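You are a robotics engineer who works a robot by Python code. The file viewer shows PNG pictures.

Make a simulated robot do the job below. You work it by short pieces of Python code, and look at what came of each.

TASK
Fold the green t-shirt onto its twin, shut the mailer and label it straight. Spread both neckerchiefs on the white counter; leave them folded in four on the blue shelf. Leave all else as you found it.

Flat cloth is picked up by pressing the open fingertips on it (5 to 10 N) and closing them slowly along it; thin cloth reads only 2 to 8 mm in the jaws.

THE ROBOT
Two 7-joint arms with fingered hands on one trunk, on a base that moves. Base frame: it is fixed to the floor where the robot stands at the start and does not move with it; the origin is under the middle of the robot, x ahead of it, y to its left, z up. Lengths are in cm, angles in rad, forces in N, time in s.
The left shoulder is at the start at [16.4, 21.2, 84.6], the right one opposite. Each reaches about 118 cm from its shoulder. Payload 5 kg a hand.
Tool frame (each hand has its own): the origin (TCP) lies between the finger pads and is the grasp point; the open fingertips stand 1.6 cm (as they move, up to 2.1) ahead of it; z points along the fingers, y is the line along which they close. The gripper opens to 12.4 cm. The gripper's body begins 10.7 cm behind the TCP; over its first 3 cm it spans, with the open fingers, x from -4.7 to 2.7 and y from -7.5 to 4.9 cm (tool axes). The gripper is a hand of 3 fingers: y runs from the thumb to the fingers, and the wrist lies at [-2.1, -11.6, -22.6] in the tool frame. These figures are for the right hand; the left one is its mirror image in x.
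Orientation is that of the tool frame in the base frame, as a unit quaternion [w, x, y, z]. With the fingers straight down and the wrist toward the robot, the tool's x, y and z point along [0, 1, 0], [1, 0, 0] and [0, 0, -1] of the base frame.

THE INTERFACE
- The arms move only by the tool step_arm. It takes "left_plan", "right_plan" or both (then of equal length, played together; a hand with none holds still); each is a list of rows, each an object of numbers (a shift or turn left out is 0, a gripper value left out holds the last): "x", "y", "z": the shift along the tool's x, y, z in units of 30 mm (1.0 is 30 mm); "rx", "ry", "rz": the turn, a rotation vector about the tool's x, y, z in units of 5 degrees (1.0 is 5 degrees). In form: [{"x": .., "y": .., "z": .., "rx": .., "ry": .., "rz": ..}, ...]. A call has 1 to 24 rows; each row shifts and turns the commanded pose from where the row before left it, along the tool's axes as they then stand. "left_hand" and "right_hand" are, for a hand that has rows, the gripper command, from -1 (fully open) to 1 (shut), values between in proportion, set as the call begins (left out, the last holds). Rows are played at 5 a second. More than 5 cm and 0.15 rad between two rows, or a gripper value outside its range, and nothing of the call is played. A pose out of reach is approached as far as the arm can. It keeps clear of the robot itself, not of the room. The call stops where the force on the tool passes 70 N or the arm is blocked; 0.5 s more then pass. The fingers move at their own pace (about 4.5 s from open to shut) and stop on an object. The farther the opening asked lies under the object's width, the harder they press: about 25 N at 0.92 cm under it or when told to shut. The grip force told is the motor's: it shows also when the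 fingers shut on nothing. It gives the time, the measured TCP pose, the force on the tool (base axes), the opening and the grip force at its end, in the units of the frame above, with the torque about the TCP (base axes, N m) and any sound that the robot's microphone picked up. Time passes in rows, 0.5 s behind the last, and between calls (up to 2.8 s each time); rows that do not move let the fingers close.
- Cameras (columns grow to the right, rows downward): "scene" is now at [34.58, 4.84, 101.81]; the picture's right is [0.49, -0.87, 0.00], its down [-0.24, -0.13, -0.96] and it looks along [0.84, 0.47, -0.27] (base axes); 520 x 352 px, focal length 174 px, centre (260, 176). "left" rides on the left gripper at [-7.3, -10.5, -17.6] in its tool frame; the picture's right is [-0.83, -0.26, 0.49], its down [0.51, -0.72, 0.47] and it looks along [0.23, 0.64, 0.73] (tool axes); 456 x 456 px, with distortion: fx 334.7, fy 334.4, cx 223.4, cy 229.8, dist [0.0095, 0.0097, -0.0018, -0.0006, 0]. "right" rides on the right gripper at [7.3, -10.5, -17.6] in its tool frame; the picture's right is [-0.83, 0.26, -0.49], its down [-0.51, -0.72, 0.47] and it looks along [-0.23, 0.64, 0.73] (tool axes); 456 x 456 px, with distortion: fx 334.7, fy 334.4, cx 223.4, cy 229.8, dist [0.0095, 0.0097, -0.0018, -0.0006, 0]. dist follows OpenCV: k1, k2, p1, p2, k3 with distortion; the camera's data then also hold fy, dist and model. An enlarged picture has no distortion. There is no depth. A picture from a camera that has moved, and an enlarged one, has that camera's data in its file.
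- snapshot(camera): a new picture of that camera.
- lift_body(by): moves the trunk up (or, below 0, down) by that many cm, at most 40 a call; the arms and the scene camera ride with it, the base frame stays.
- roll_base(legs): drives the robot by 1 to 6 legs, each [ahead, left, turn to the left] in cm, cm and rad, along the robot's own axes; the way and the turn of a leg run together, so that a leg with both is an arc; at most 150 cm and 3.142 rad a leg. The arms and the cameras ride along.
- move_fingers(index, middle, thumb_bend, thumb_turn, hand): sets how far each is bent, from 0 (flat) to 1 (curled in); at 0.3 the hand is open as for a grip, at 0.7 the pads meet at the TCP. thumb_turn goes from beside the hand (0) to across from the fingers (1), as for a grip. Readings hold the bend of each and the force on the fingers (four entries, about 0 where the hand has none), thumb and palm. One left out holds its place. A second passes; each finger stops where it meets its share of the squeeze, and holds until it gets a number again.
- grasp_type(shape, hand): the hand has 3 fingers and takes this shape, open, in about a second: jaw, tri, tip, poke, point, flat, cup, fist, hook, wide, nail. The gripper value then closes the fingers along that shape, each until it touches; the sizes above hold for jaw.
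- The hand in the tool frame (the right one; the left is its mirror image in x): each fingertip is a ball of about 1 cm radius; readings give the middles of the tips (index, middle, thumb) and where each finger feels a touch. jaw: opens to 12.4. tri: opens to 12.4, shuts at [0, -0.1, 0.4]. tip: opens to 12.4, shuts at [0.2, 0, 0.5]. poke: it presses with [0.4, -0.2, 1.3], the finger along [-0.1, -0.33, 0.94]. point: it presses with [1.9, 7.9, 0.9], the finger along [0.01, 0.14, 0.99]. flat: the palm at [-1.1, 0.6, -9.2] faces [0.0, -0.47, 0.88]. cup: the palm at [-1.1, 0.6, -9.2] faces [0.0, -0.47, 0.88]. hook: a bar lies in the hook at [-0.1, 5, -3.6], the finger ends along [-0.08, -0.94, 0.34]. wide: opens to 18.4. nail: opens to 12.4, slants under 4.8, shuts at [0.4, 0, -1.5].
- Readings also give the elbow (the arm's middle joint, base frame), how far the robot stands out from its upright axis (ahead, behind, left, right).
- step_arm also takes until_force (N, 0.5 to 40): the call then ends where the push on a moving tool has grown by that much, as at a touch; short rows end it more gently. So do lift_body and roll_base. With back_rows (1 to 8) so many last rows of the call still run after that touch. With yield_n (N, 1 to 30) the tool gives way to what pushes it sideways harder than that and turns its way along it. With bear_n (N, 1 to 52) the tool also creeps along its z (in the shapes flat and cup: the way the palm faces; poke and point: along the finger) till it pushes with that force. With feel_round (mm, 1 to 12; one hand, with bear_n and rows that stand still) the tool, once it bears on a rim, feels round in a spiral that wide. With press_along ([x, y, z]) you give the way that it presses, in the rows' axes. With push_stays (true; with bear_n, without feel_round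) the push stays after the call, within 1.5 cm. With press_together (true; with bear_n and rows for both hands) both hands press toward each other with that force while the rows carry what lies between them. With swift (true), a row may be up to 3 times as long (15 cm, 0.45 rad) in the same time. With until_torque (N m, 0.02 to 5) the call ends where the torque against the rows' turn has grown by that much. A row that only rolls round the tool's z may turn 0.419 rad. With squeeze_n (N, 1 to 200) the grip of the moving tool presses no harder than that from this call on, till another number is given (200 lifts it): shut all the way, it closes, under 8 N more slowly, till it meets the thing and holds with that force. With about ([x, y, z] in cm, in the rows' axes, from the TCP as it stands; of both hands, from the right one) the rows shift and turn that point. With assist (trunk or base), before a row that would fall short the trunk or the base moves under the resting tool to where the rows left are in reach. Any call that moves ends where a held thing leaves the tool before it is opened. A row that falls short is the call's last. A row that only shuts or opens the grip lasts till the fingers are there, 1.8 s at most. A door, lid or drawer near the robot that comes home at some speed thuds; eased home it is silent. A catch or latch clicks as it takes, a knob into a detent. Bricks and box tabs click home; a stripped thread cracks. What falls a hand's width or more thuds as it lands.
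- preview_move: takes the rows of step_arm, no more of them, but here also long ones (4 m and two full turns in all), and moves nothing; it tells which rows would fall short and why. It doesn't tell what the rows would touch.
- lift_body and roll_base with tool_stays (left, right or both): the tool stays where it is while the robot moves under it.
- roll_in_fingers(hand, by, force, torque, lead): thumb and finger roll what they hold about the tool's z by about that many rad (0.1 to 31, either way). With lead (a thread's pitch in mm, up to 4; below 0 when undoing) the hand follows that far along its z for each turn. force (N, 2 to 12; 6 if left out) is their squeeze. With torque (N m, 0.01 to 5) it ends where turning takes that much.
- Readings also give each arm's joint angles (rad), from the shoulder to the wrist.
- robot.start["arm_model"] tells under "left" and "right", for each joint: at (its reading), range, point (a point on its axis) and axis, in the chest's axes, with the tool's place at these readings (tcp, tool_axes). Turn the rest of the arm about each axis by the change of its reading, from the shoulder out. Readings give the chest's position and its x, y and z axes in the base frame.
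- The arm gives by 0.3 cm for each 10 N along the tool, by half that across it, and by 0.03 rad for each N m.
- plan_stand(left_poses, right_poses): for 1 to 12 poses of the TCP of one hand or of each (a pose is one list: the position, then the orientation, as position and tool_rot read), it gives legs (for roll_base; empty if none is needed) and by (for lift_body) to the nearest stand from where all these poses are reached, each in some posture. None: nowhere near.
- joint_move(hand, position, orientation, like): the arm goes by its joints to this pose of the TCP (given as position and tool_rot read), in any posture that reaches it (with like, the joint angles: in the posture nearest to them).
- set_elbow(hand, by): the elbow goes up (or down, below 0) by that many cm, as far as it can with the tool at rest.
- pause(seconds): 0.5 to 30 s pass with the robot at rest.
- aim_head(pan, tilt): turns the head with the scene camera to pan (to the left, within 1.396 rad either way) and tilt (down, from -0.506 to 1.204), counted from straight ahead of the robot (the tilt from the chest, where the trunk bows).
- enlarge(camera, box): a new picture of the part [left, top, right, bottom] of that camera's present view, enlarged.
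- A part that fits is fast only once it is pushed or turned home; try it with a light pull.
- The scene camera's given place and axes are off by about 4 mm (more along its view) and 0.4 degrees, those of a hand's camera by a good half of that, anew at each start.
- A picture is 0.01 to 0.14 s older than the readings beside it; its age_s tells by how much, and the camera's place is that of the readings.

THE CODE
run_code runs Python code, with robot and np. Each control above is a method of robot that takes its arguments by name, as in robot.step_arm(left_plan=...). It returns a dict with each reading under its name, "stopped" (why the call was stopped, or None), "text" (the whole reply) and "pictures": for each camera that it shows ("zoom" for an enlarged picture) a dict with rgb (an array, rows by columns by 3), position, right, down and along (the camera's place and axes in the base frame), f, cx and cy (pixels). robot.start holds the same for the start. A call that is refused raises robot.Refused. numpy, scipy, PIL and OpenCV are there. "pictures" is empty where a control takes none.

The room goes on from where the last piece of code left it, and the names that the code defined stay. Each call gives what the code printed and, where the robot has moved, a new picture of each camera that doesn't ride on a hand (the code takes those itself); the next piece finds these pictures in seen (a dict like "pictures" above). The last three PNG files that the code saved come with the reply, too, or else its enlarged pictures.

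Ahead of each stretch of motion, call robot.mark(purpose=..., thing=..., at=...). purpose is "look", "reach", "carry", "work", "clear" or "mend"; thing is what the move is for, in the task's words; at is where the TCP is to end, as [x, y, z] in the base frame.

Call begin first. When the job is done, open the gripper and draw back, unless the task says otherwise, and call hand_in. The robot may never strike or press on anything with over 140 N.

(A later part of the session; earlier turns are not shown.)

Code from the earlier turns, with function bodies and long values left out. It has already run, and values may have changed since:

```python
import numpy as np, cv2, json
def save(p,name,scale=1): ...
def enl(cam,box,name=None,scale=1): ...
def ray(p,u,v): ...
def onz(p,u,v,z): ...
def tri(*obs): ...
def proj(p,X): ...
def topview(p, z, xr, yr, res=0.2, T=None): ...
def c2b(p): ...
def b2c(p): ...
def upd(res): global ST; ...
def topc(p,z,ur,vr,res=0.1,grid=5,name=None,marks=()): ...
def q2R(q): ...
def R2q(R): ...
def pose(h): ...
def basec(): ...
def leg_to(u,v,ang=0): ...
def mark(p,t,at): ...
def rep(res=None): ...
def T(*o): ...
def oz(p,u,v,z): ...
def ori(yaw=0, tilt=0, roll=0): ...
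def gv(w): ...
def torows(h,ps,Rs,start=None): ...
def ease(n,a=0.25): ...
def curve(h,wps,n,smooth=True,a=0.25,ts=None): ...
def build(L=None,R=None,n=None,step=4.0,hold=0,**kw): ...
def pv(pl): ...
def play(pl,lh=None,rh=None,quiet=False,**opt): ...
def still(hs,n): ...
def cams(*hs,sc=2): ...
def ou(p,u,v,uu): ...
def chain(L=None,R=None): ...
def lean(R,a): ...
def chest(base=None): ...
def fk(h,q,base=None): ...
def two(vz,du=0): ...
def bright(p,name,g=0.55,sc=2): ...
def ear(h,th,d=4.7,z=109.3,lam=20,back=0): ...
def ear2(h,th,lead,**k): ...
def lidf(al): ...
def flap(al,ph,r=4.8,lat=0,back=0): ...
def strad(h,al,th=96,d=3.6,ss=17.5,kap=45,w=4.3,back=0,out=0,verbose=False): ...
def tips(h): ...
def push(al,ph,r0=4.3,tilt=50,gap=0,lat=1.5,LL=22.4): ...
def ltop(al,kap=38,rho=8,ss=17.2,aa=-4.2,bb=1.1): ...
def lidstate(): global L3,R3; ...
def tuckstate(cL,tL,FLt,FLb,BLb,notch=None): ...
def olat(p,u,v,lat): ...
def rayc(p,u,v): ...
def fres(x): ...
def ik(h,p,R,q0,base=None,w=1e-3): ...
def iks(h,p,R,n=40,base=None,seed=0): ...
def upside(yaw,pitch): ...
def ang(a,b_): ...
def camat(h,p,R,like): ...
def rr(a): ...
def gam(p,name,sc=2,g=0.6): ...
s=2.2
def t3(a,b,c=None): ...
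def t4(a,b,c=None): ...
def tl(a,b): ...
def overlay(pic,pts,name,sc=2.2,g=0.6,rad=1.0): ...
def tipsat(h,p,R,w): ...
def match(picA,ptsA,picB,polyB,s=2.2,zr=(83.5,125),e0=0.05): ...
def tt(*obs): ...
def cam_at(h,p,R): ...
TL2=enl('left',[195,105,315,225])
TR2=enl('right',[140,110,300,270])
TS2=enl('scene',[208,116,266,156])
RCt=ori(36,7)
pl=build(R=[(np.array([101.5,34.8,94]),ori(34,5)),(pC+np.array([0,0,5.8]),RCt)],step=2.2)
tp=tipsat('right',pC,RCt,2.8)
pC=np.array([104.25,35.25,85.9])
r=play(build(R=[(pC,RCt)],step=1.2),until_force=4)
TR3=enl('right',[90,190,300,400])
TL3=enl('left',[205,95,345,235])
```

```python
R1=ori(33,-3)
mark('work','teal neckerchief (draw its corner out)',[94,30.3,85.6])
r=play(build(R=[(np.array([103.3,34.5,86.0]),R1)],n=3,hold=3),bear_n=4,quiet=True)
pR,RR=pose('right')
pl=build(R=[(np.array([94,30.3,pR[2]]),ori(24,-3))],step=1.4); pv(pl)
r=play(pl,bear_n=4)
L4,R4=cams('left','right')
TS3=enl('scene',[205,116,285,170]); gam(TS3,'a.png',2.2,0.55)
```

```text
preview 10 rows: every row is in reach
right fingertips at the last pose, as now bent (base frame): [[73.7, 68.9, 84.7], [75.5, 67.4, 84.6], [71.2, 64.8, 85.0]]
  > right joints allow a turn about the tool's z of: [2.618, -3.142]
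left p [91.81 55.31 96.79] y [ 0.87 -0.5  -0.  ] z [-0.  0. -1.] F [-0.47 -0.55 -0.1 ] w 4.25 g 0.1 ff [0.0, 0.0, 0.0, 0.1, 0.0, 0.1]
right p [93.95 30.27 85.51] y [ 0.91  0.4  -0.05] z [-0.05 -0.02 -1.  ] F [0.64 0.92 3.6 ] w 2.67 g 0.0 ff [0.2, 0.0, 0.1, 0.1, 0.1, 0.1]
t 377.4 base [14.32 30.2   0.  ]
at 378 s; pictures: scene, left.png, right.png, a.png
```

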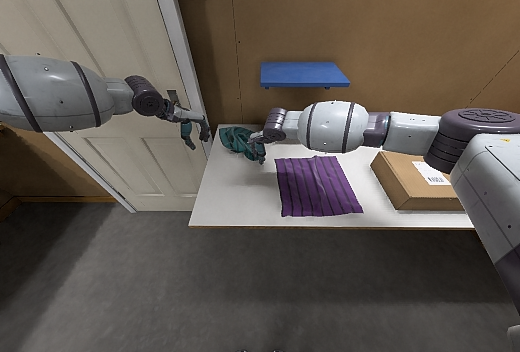

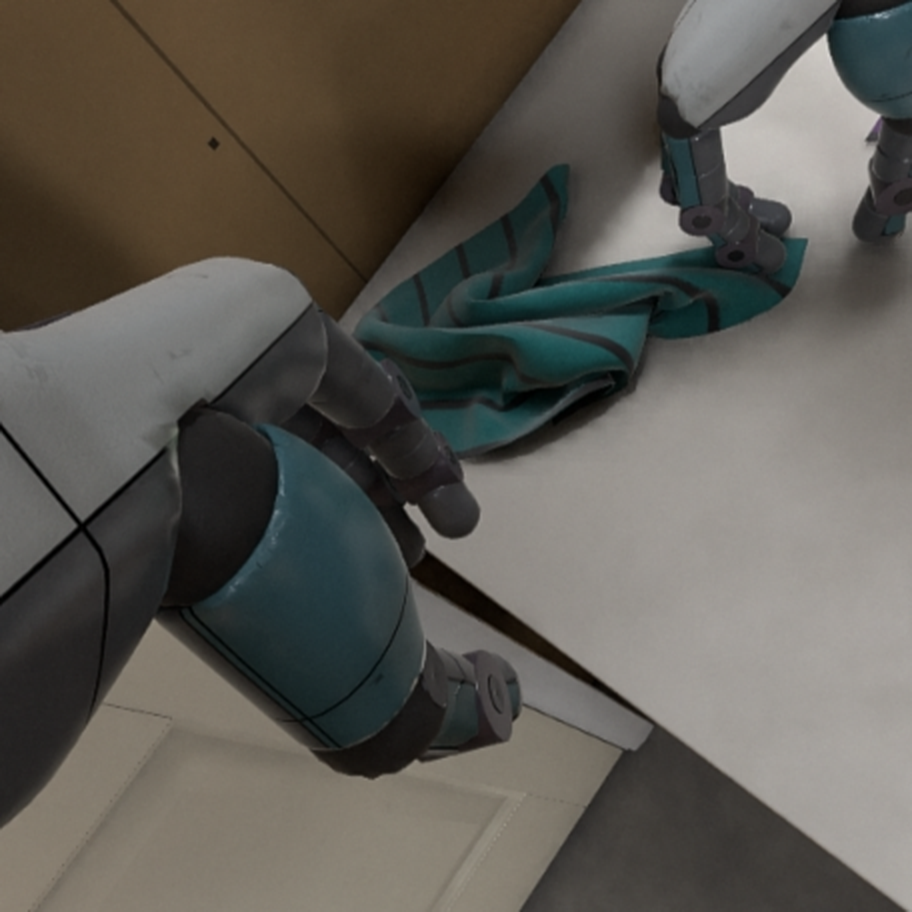

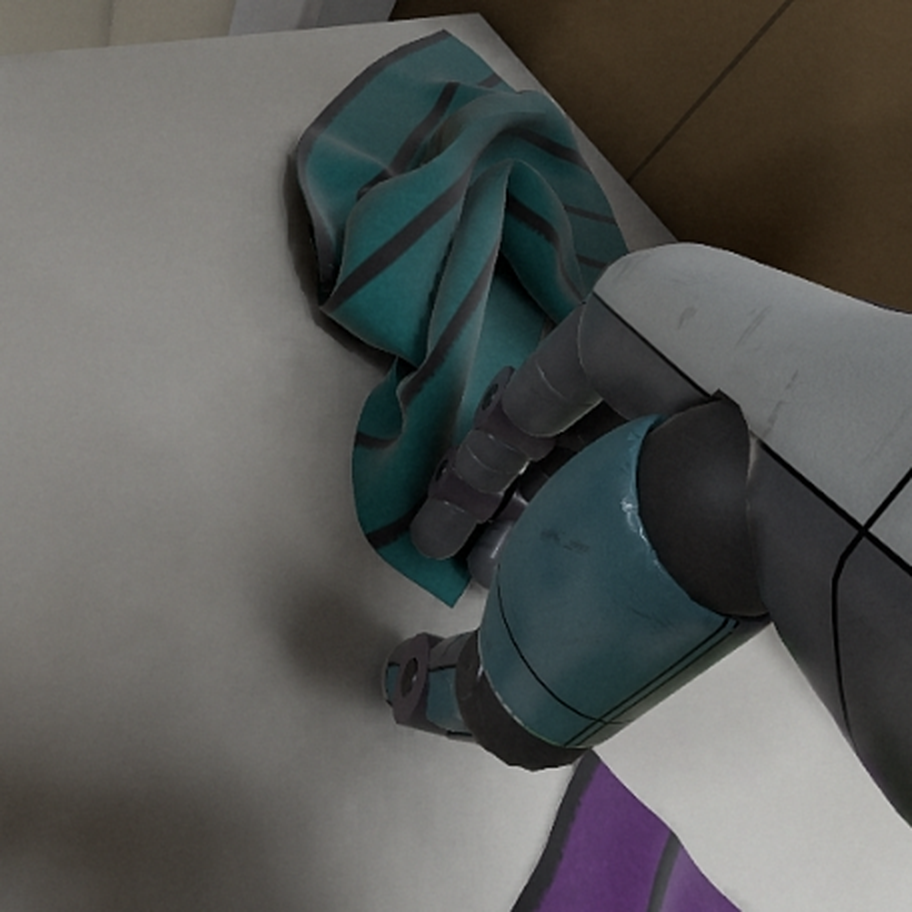

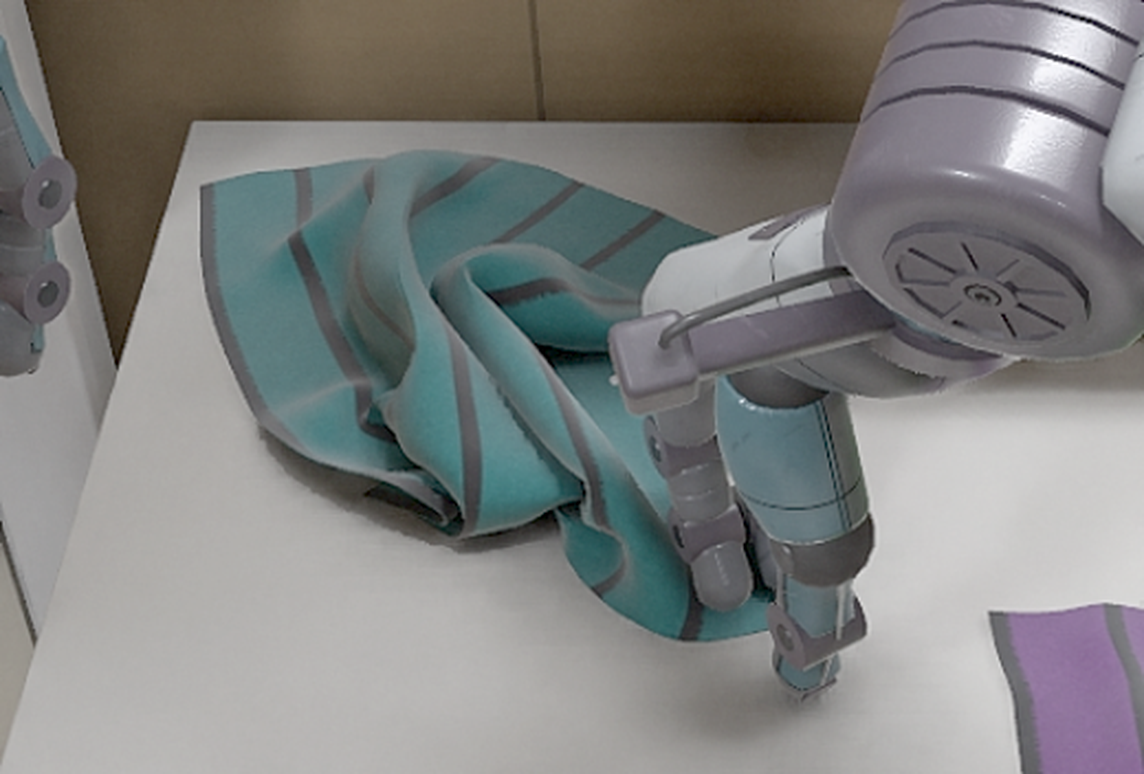

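```python
TL3=enl('left',[300,90,420,210]); gam(TL3,'c.png',2.2,0.55)
def topb(p,z,ur,vr,res,grid,name,g=0.55,marks=()):
    q=dict(p); q['rgb']=(255*(p['rgb']/255.)**g).astype(np.uint8); return topc(q,z,ur,vr,res,grid,name,marks)
topb(TL3,84.5,(90,106),(27,43),0.02,1,'a.png')
TR3=enl('right',[140,160,300,320]); topb(TR3,84.5,(90,106),(27,43),0.02,1,'b.png')
print('D',oz(L4,568/2,166/2,84.4))
```

```text
D [114.13  26.36  84.4 ]
at 378 s; pictures: c.png, a.png, b.png
```

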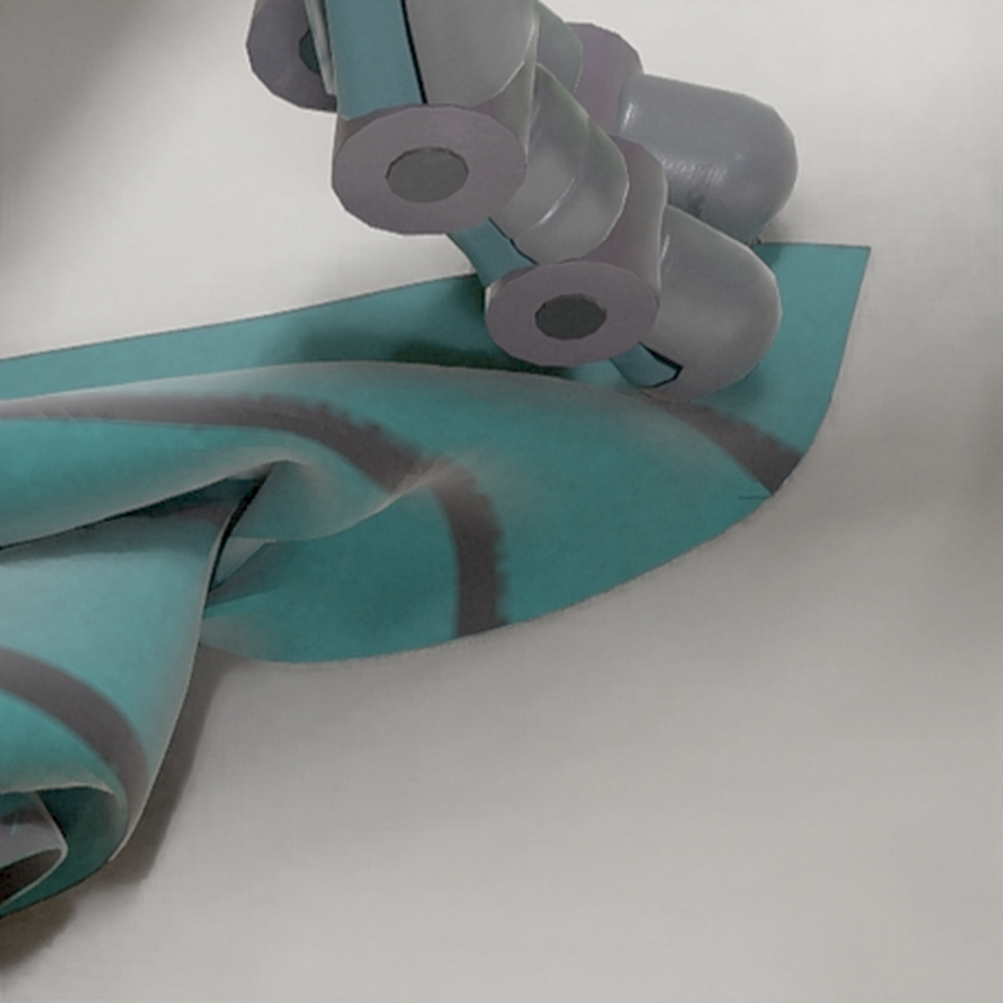

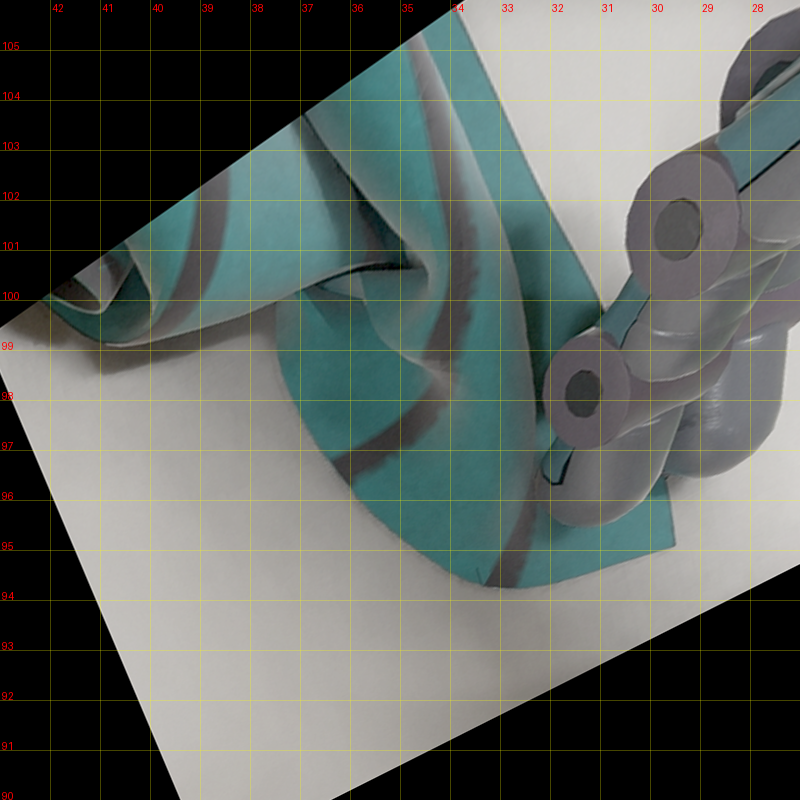

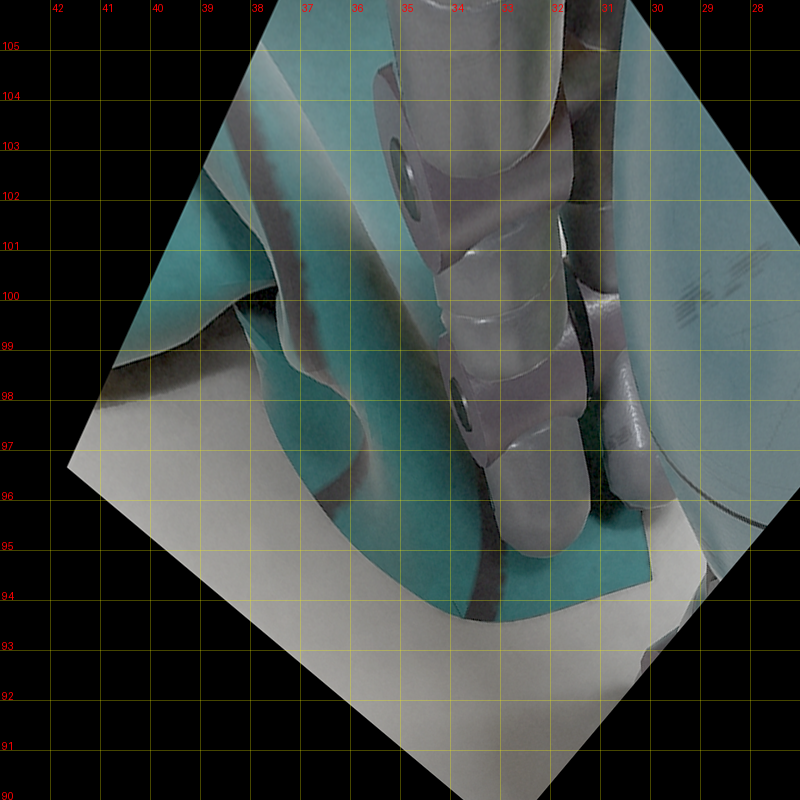

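```python
pR,RR=pose('right')
pl=build(R=[(np.array([84,33,pR[2]]),ori(12,-3)),(np.array([66.5,40,pR[2]]),ori(0,-3))],step=2.2); r=pv(pl)
if 'every row is in reach' in r['text']:
    mark('work','teal neckerchief (draw it out)',[66.5,40,85.5])
    r=play(pl,bear_n=4)
L4,R4=cams('left','right')
TS3=enl('scene',[185,125,305,215]); gam(TS3,'a.png',2.2,0.6)
```

```text
preview 17 rows: every row is in reach
right fingertips at the last pose, as now bent (base frame): [[45.5, 65.7, 84.8], [46.5, 63.6, 84.8], [41.5, 63.0, 85.2]]
  > right joints allow a turn about the tool's z of: [1.222, -4.712]
left p [91.84 55.31 96.78] y [ 0.87 -0.5  -0.  ] z [-0.    0.01 -1.  ] F [-0.56 -0.51  0.1 ] w 4.25 g 0.1 ff [0.0, 0.0, 0.0, 0.1, 0.0, 0.0]
right p [66.41 39.95 85.57] y [ 1.    0.01 -0.06] z [-0.06 -0.   -1.  ] F [ 0.87 -0.51  2.9 ] w 2.84 g 0.1 ff [0.0, 0.0, 0.0, 0.0, 0.1, 0.0]
t 381.4 base [14.32 30.2   0.  ]
at 381 s; pictures: scene, left.png, right.png, a.png
```

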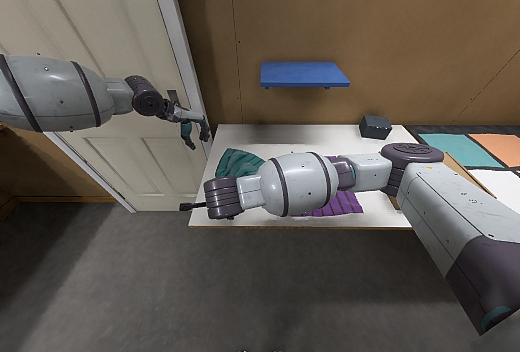

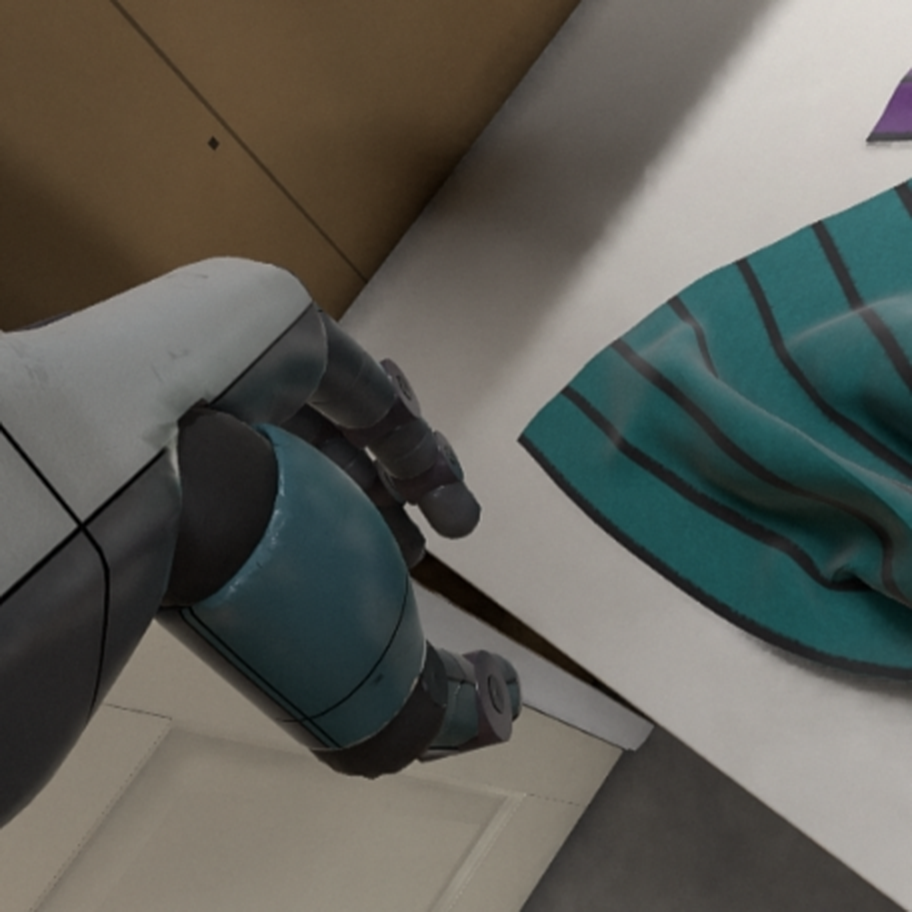

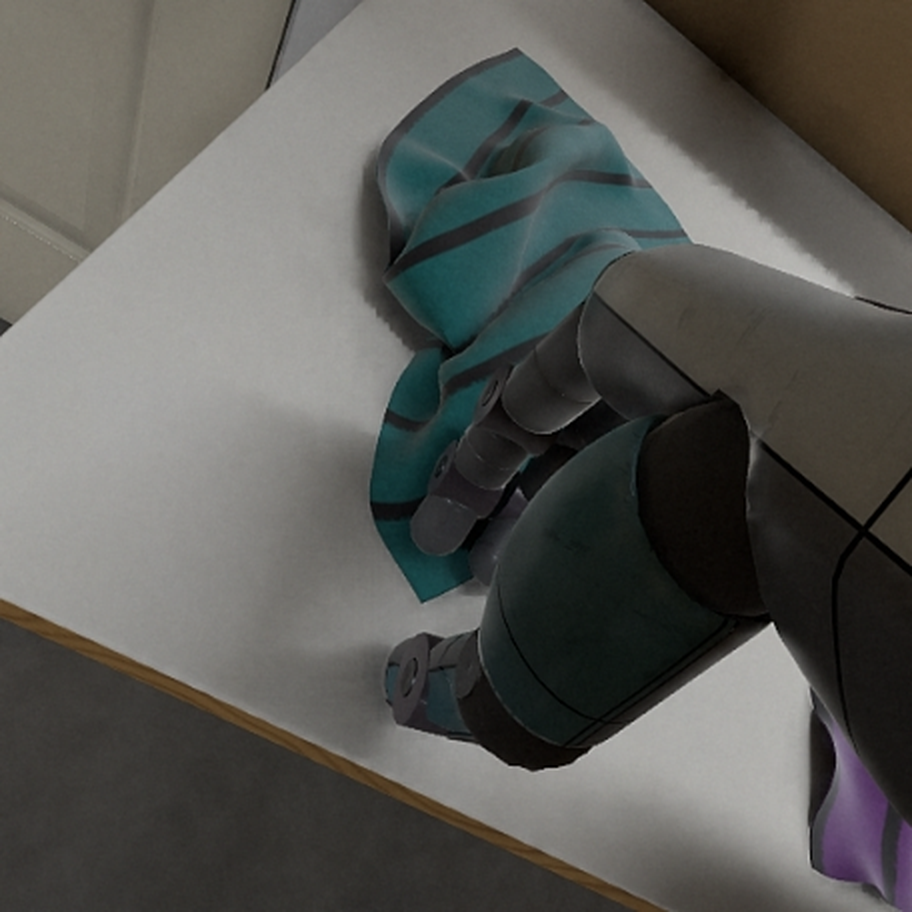

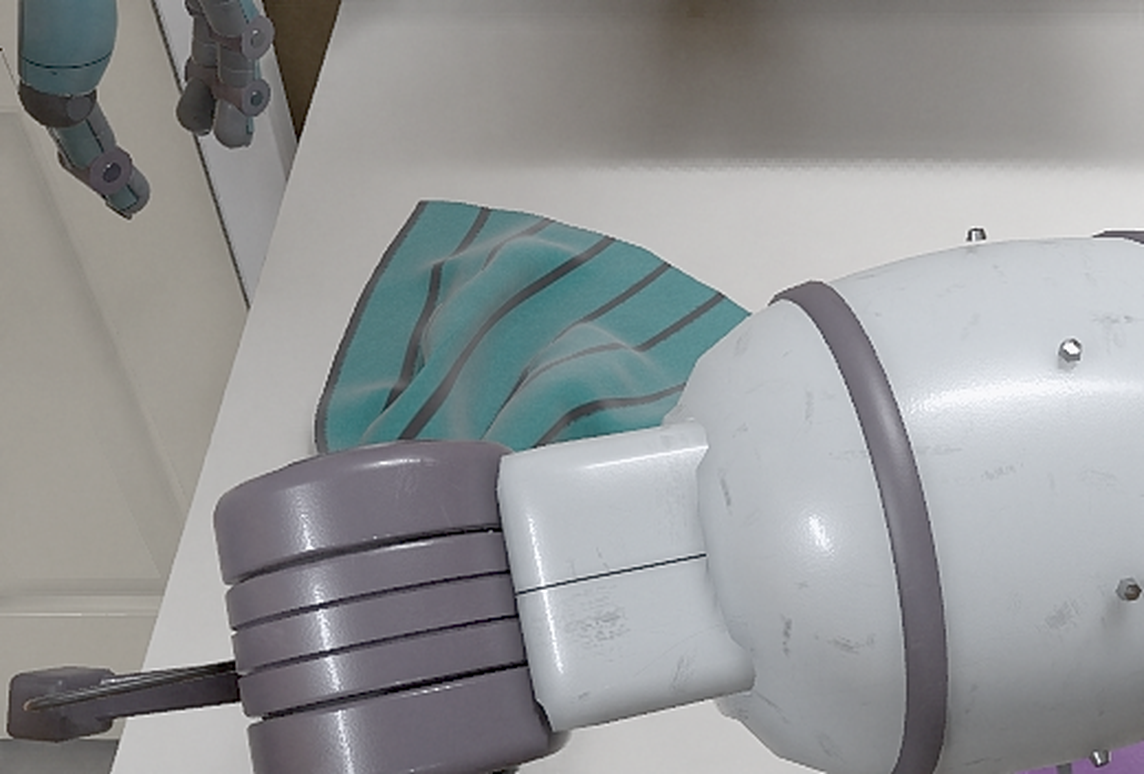

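```python
pR,RR=pose('right')
print('A',oz(L4,518/2,440/2,84.4),'far edge',[np.round(oz(L4,a/2,b/2,84.4),1) for a,b in ((568,387),(617,339),(740,260),(820,221),(897,186))])
wR=[(pR+np.array([0,0,3.5]),RR),(np.array([71,31,93]),ori(-8,0)),(np.array([78,22,95]),ori(-20,0))]
wL=[(np.array([93,52,95.5]),ori(-24,0)),(np.array([94.5,49,94]),ori(-18,0)),(np.array([96.3,47,92.5]),ori(-12,0))]
pl=build(L=wL,R=wR,step=3.2); r=pv(pl)
if 'every row is in reach' in r['text']:
    mark('reach','teal neckerchief (far corners)',[84,24,86])
    r=play({h:v[:4] for h,v in pl.items()},quiet=True)
    r=play({h:v[4:] for h,v in pl.items()},rh=gv(4.2))
L4,R4=cams('left','right')
TS3=enl('scene',[185,125,325,225]); gam(TS3,'a.png',2.2,0.6)
```

```text
A [103.11  46.31  84.4 ] far edge [array([102.4,  42.1,  84.4]), array([101.5,  38.3,  84.4]), array([97.8, 31.5, 84.4]), array([95.2, 28.3, 84.4]), array([92.8, 25.5, 84.4])]
preview 13 rows: every row is in reach
left fingertips at the last pose, as now bent (base frame): [[71.3, 82.7, 92.0], [70.8, 84.9, 92.0], [64.9, 82.1, 92.2]]
right fingertips at the last pose, as now bent (base frame): [[64.1, 53.6, 94.5], [64.3, 51.2, 94.6], [59.3, 52.3, 94.6]]
  > left joints allow a turn about the tool's z of: [3.316, -2.443]
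  > right joints allow a turn about the tool's z of: [1.222, -4.538]
left p [96.36 46.92 92.45] y [ 0.98 -0.21 -0.  ] z [-0. -0. -1.] F [-0.23  0.22  0.  ] w 4.25 g 0.0 ff [0.0, 0.1, 0.0, 0.1, 0.1, 0.1]
right p [78.   21.95 94.92] y [ 0.94 -0.34  0.  ] z [-0.   -0.01 -1.  ] F [-0.2  -0.68 -0.5 ] w 4.05 g 0.1 ff [0.0, 0.1, 0.0, 0.0, 0.1, 0.0]
t 386.2 base [14.32 30.2   0.  ]
at 386 s; pictures: scene, left.png, right.png, a.png
```

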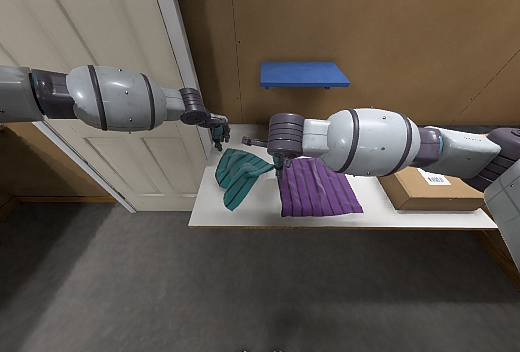

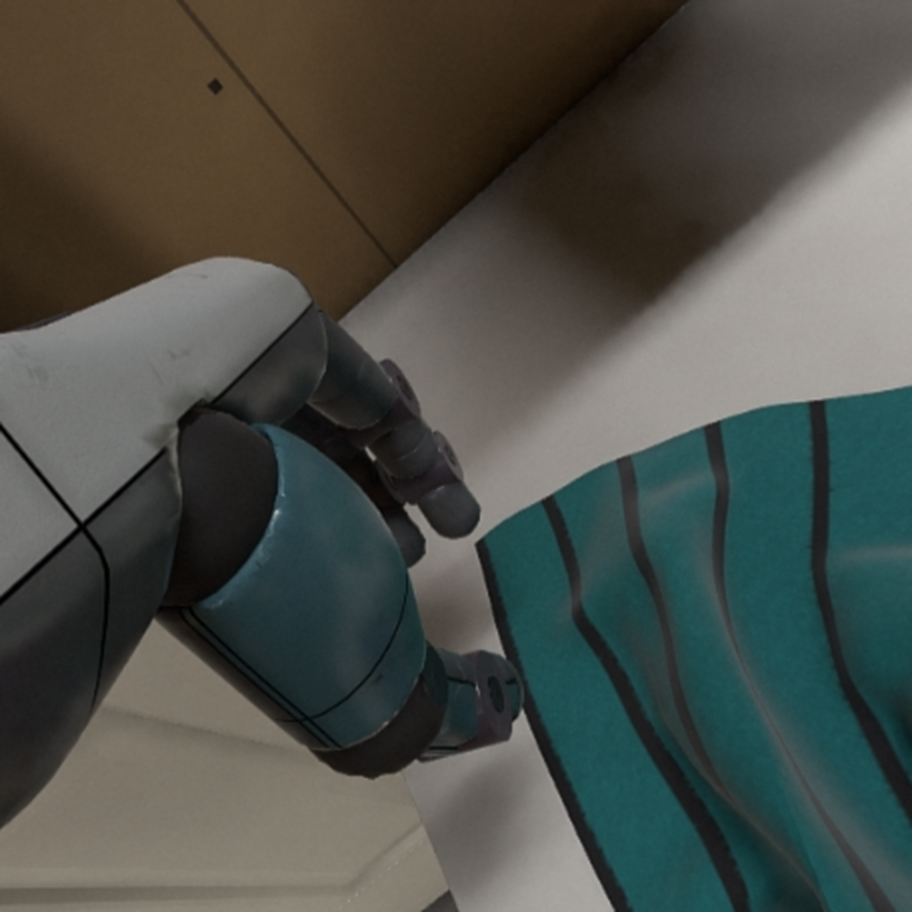

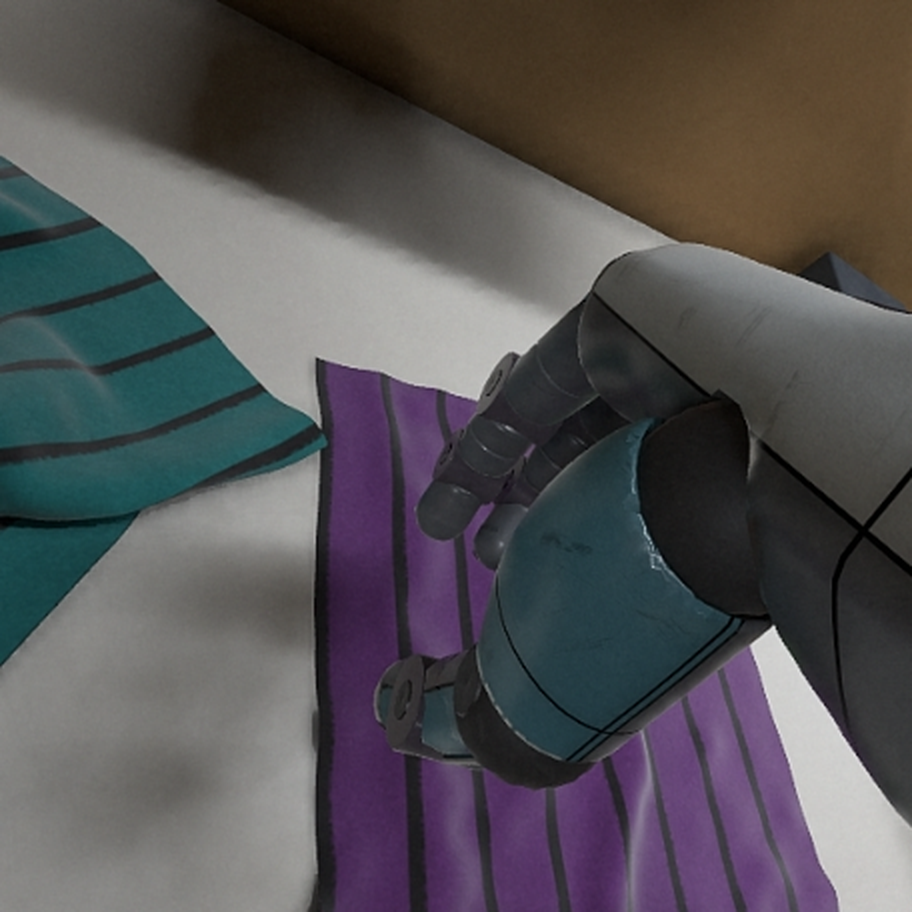

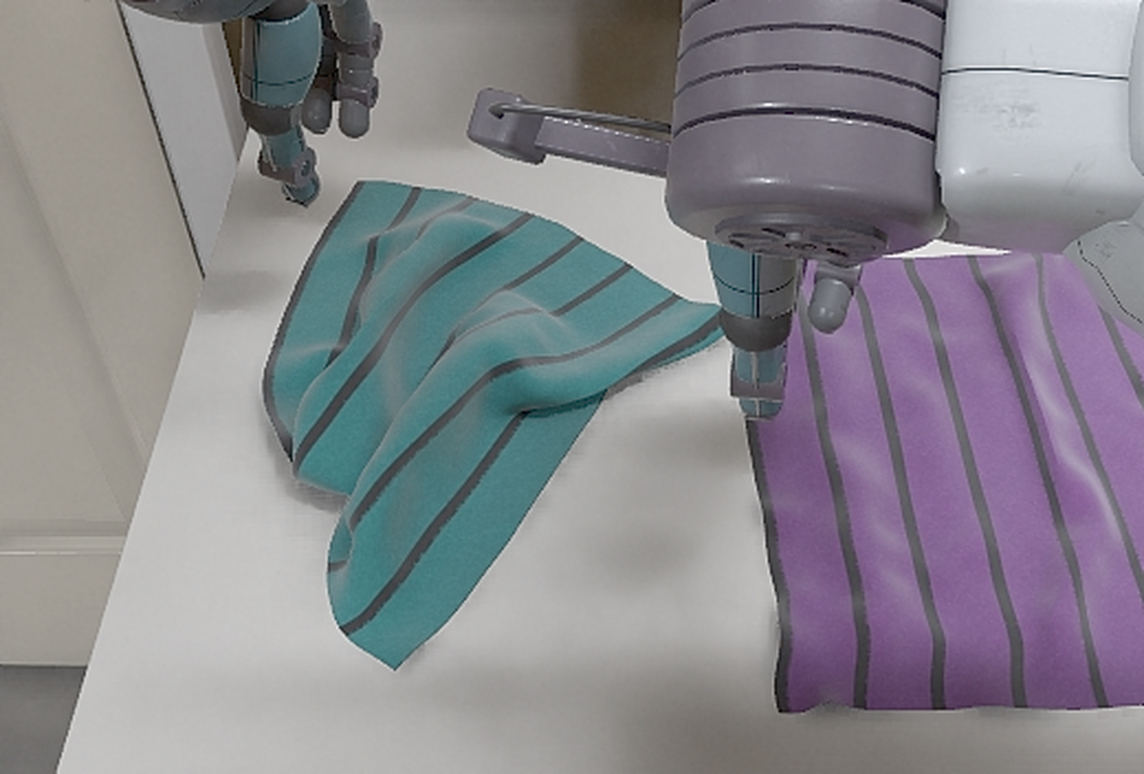

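```python
TR3=enl('right',[0,110,190,300]); topb(TR3,84.5,(80,102),(18,40),0.025,1,'a.png'); gam(TR3,'b.png',2.2,0.55)
TS3=enl('scene',[235,148,285,184]); gam(TS3,'c.png',2.2,0.55)
```

```text
at 386 s; pictures: a.png, b.png, c.png
```

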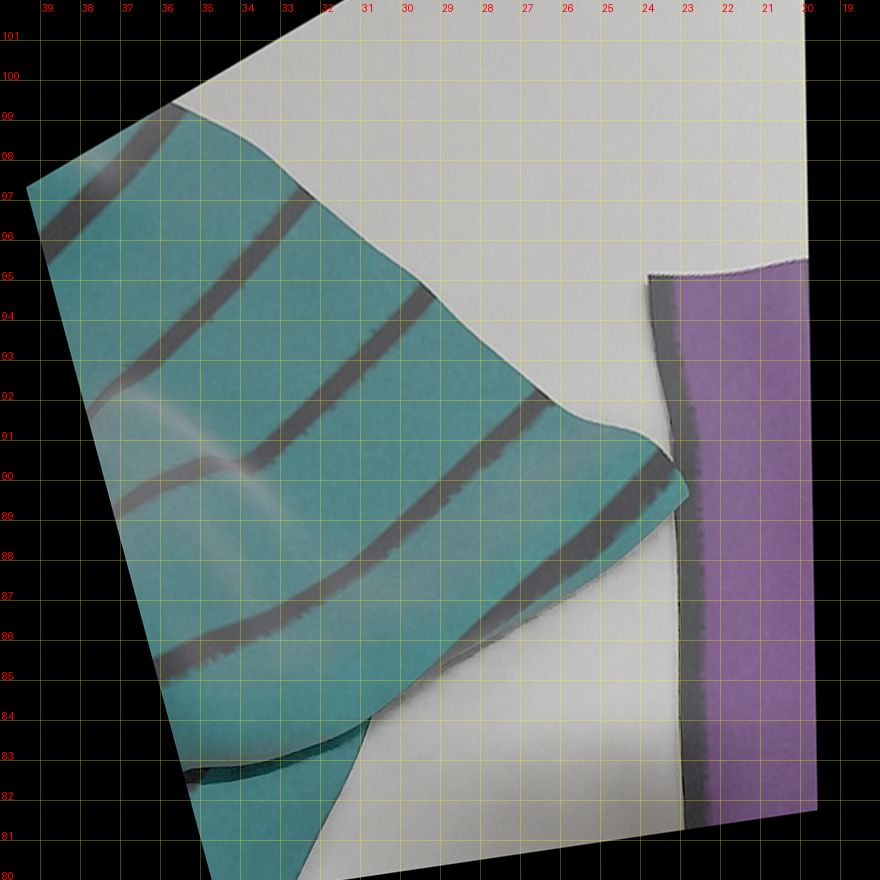

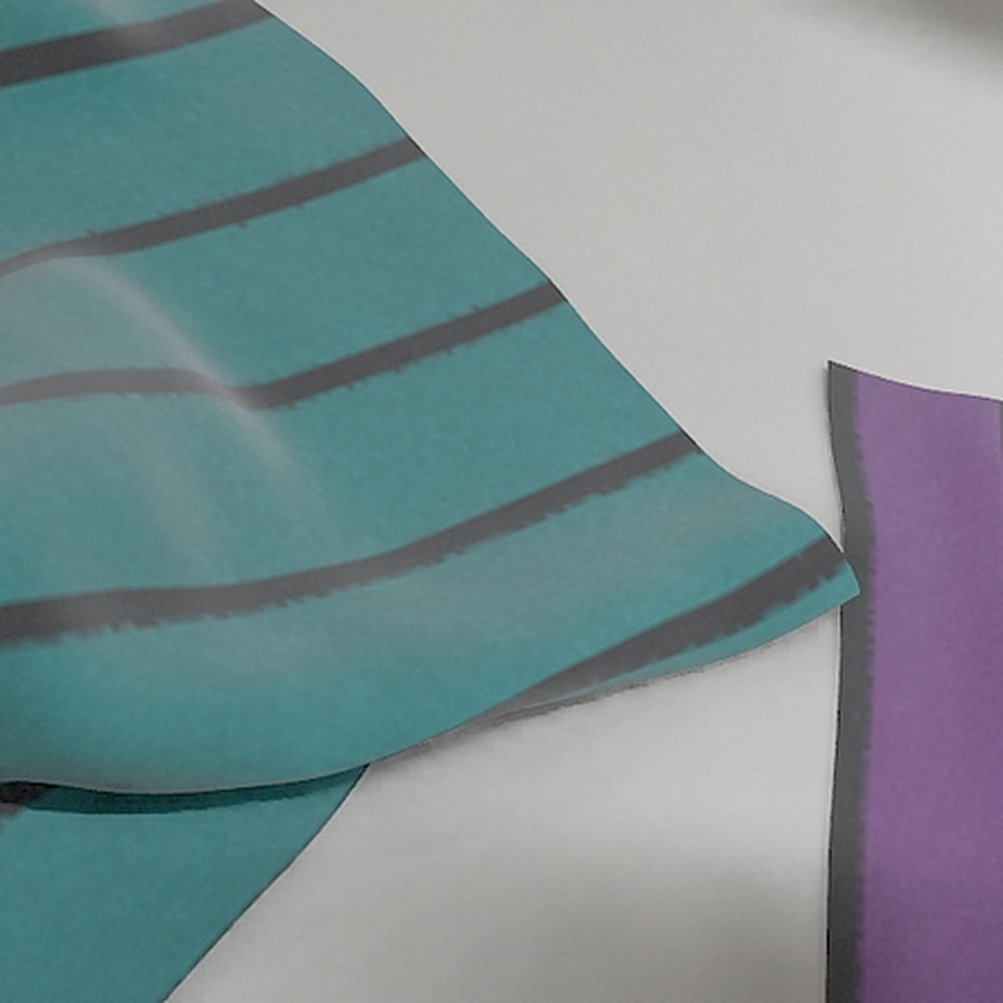

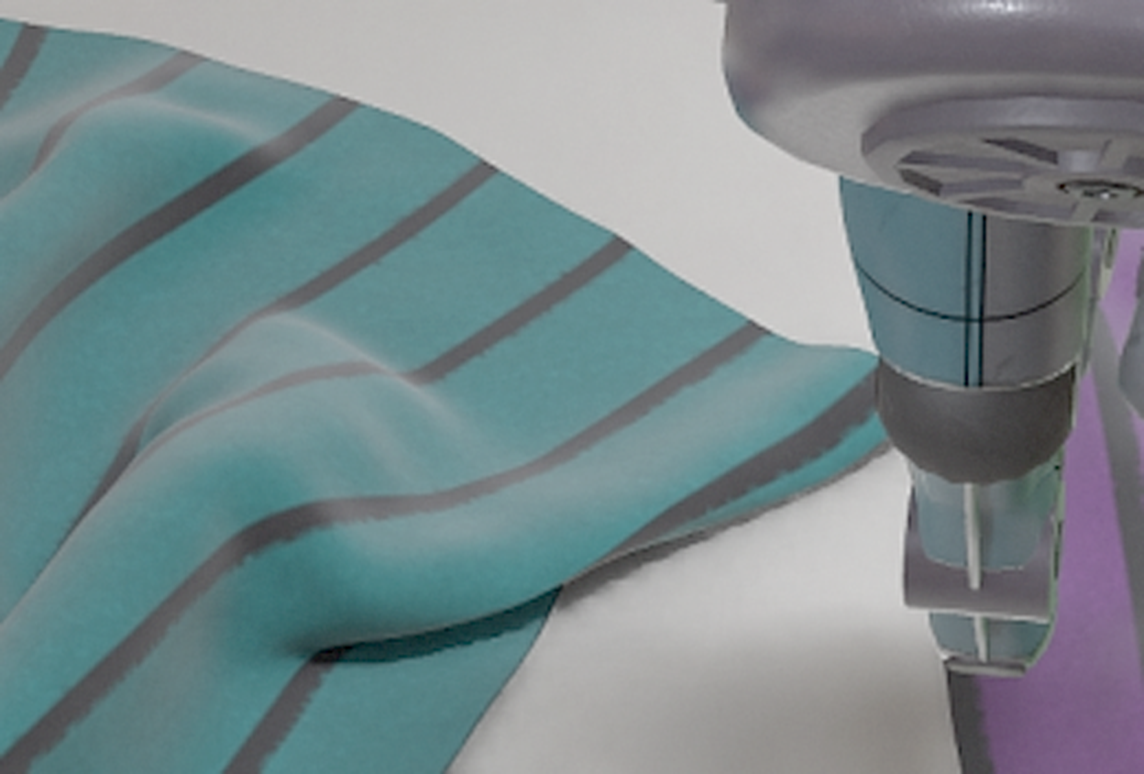

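```python
RP=ori(-42,0); pP=np.array([90.9,29.6,85.6])
pl=build(L=[(np.array([93.5,37,92]),ori(-30,0)),(pP+np.array([0,0,4]),RP)],step=2.6); r=pv(pl)
chain(L=[(pP,RP),(pP+[2,1,11],ori(-35,0)),(np.array([99,36,86.5]),ori(-20,0))])
if 'every row is in reach' in r['text']:
    mark('reach','teal neckerchief (far hem)',pP)
    r=play(pl,lh=gv(3.2))
TL3=enl('left',[170,190,380,400]); overlay(TL3,tipsat('left',pP,RP,3.2)-[0,0,0.8],'a.png',g=0.55)
```

```text
preview 9 rows: every row is in reach
left fingertips at the last pose, as now bent (base frame): [[73.1, 63.1, 89.1], [73.8, 65.3, 89.1], [67.3, 65.7, 89.3]]
every row is in reach
left fingertips at the last pose, as now bent (base frame): [[78.2, 73.5, 86.0], [78.0, 75.8, 86.0], [71.9, 73.7, 86.2]]
  > left joints allow a turn about the tool's z of: [0.175, -1.047]
left p [91.04 29.48 89.54] y [ 0.75 -0.67 -0.  ] z [ 0.  0. -1.] F [-0.64 -0.92 -0.1 ] w 3.25 g 0.1 ff [0.1, 0.1, 0.0, 0.1, 0.0, 0.1]
right p [78.02 21.96 94.92] y [ 0.94 -0.34  0.  ] z [-0.   -0.01 -1.  ] F [ 0.05 -0.13 -0.4 ] w 4.05 g 0.1 ff [0.0, 0.0, 0.0, 0.1, 0.0, 0.0]
t 388.5 base [14.32 30.2   0.  ]
at 388 s; pictures: scene, a.png
```

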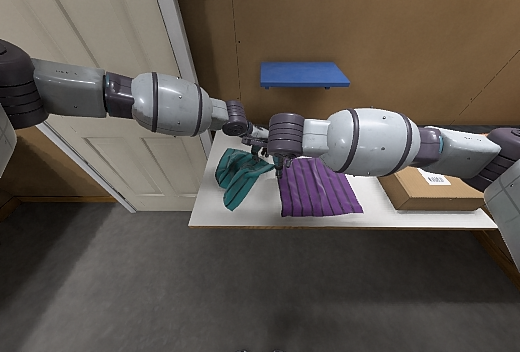

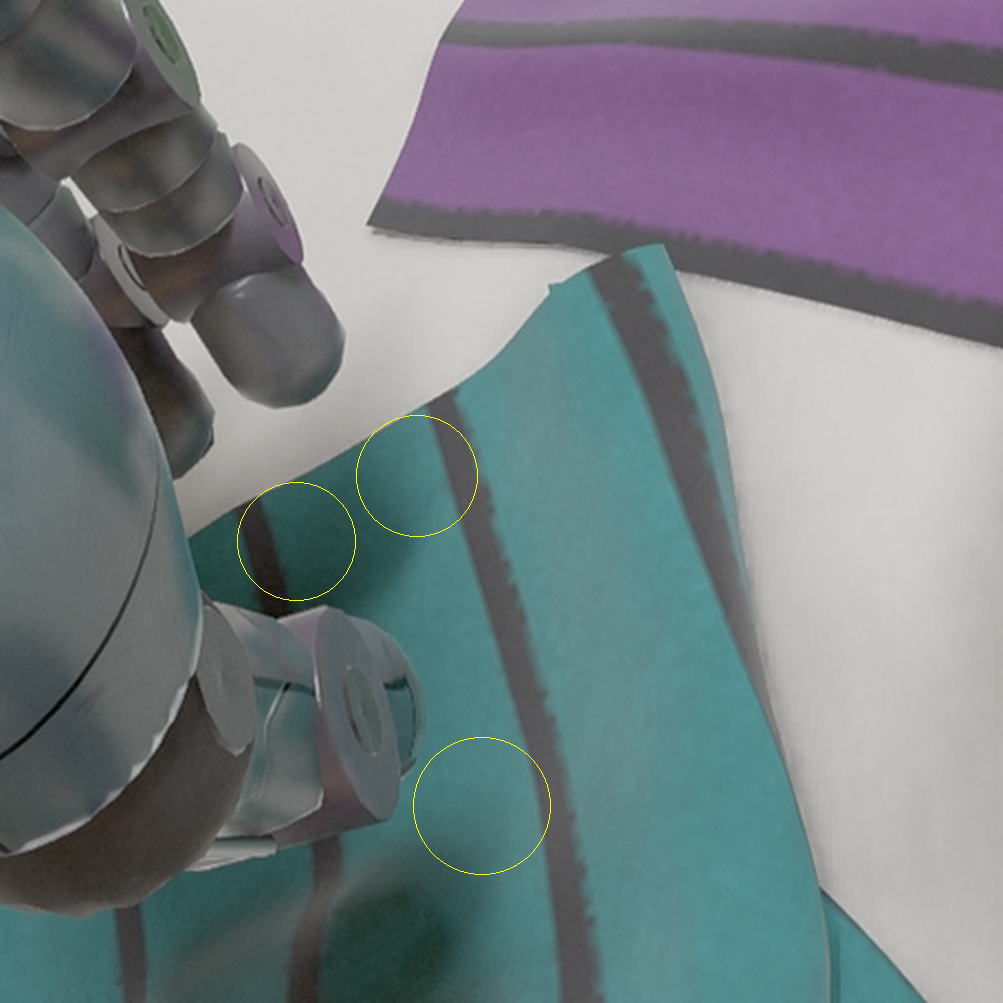

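```python
r=play(build(L=[(np.array([91.1,29.5,86.4]),RP)],step=1.4,hold=4),bear_n=7,quiet=True)
r=play(still(['left'],8),lh=1,bear_n=7,quiet=True)
mark('work','teal neckerchief (free the tucked corner)',[99.5,36,86.6])
pl=build(L=[(np.array([91.5,29.8,90]),RP),(np.array([93,30.5,95.5]),ori(-38,0))],step=2.0); r=pv(pl)
r=play(pl)
L4,R4=cams('left','right')
```

```text
preview 7 rows: every row is in reach
left fingertips at the last pose, as now bent (base frame): [[71.6, 65.5, 94.8], [72.3, 67.9, 94.8], [71.0, 66.7, 94.8]]
  > left joints allow a turn about the tool's z of: [3.142, -2.618]
left p [92.99 30.47 95.12] y [ 0.79 -0.61  0.  ] z [ 0.  0. -1.] F [-1.   -0.97 -0.2 ] w 0.0 g 25.0 ff [0.0, 0.1, 0.0, 0.0, 0.1, 0.0]
right p [77.98 21.93 94.96] y [ 0.94 -0.34  0.  ] z [-0.   -0.01 -1.  ] F [-0.16 -0.59 -0.4 ] w 4.05 g 0.0 ff [0.0, 0.1, 0.1, 0.0, 0.0, 0.1]
t 396.3 base [14.32 30.2   0.  ]
at 397 s; pictures: scene, left.png, right.png
```

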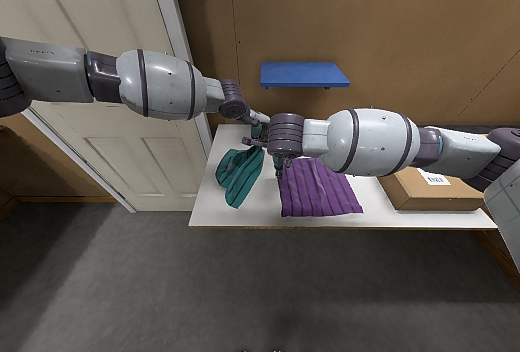

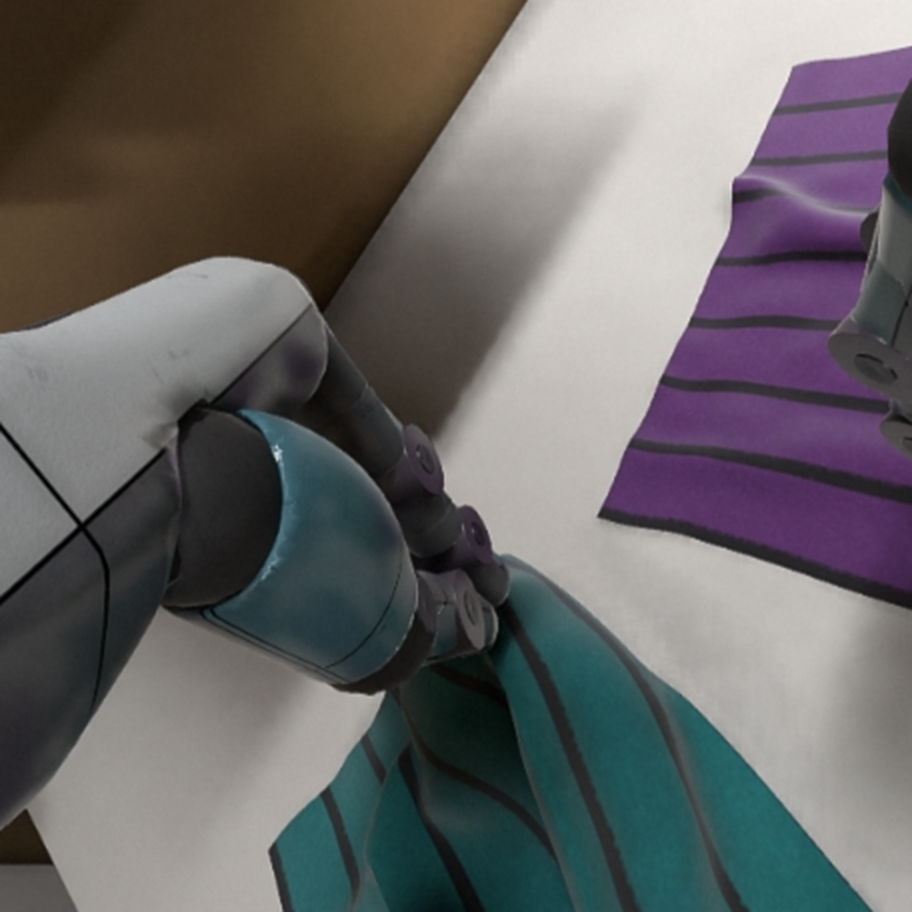

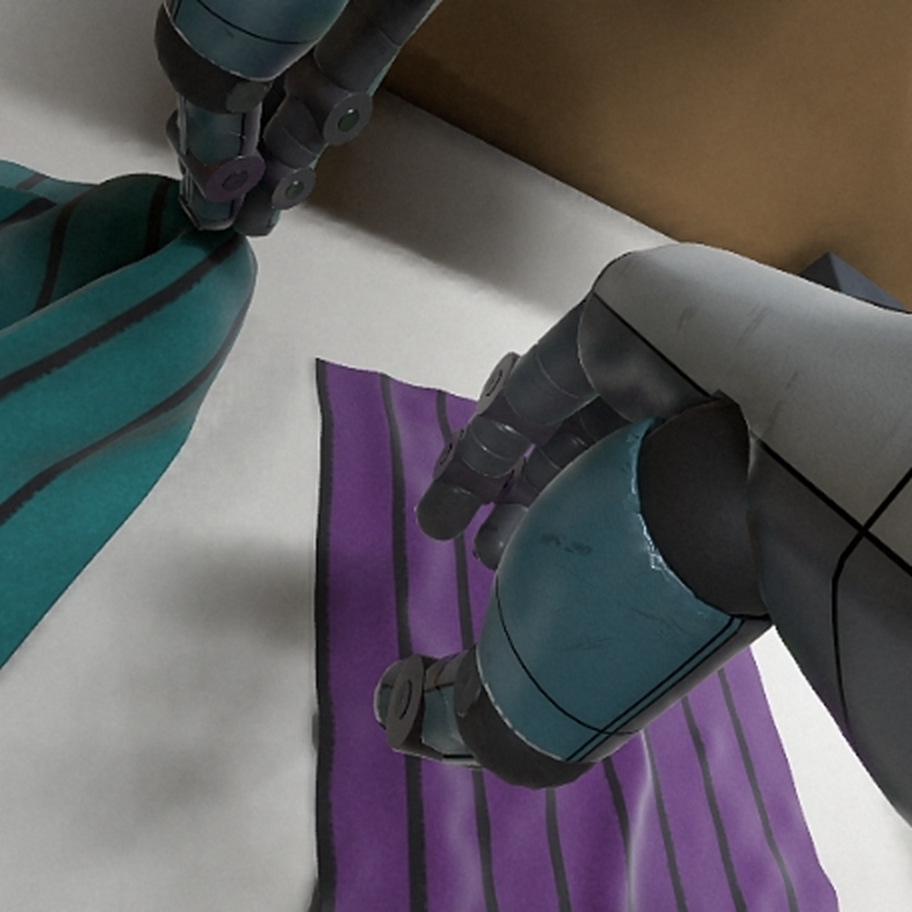

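```python
print('A',oz(L4,271/2,848/2,84.4))
pl=build(L=[(np.array([93.7,31.2,93]),ori(-36,0)),(np.array([96.8,37.6,88]),ori(-28,0)),(np.array([97.6,39.4,86.6]),ori(-26,0))],step=1.6); r=pv(pl)
r=play(pl)
L4,R4=cams('left','right')
```

```text
A [102.61  44.5   84.4 ]
preview 12 rows: every row is in reach
left fingertips at the last pose, as now bent (base frame): [[72.3, 75.5, 86.3], [72.5, 78.0, 86.3], [71.4, 76.6, 86.3]]
  > left joints allow a turn about the tool's z of: [0.175, -2.793]
left p [97.51 39.46 86.63] y [ 0.9  -0.44 -0.  ] z [-0.  0. -1.] F [-0.82 -0.83  0.5 ] w 0.0 g 24.7 ff [0.1, 0.1, 0.0, 0.1, 0.1, 0.1]
right p [77.97 21.93 94.96] y [ 0.94 -0.34  0.  ] z [-0.   -0.01 -1.  ] F [-0.06 -0.85 -0.5 ] w 4.05 g 0.0 ff [0.0, 0.0, 0.0, 0.0, 0.1, 0.0]
t 399.2 base [14.32 30.2   0.  ]
at 399 s; pictures: scene, left.png, right.png
```

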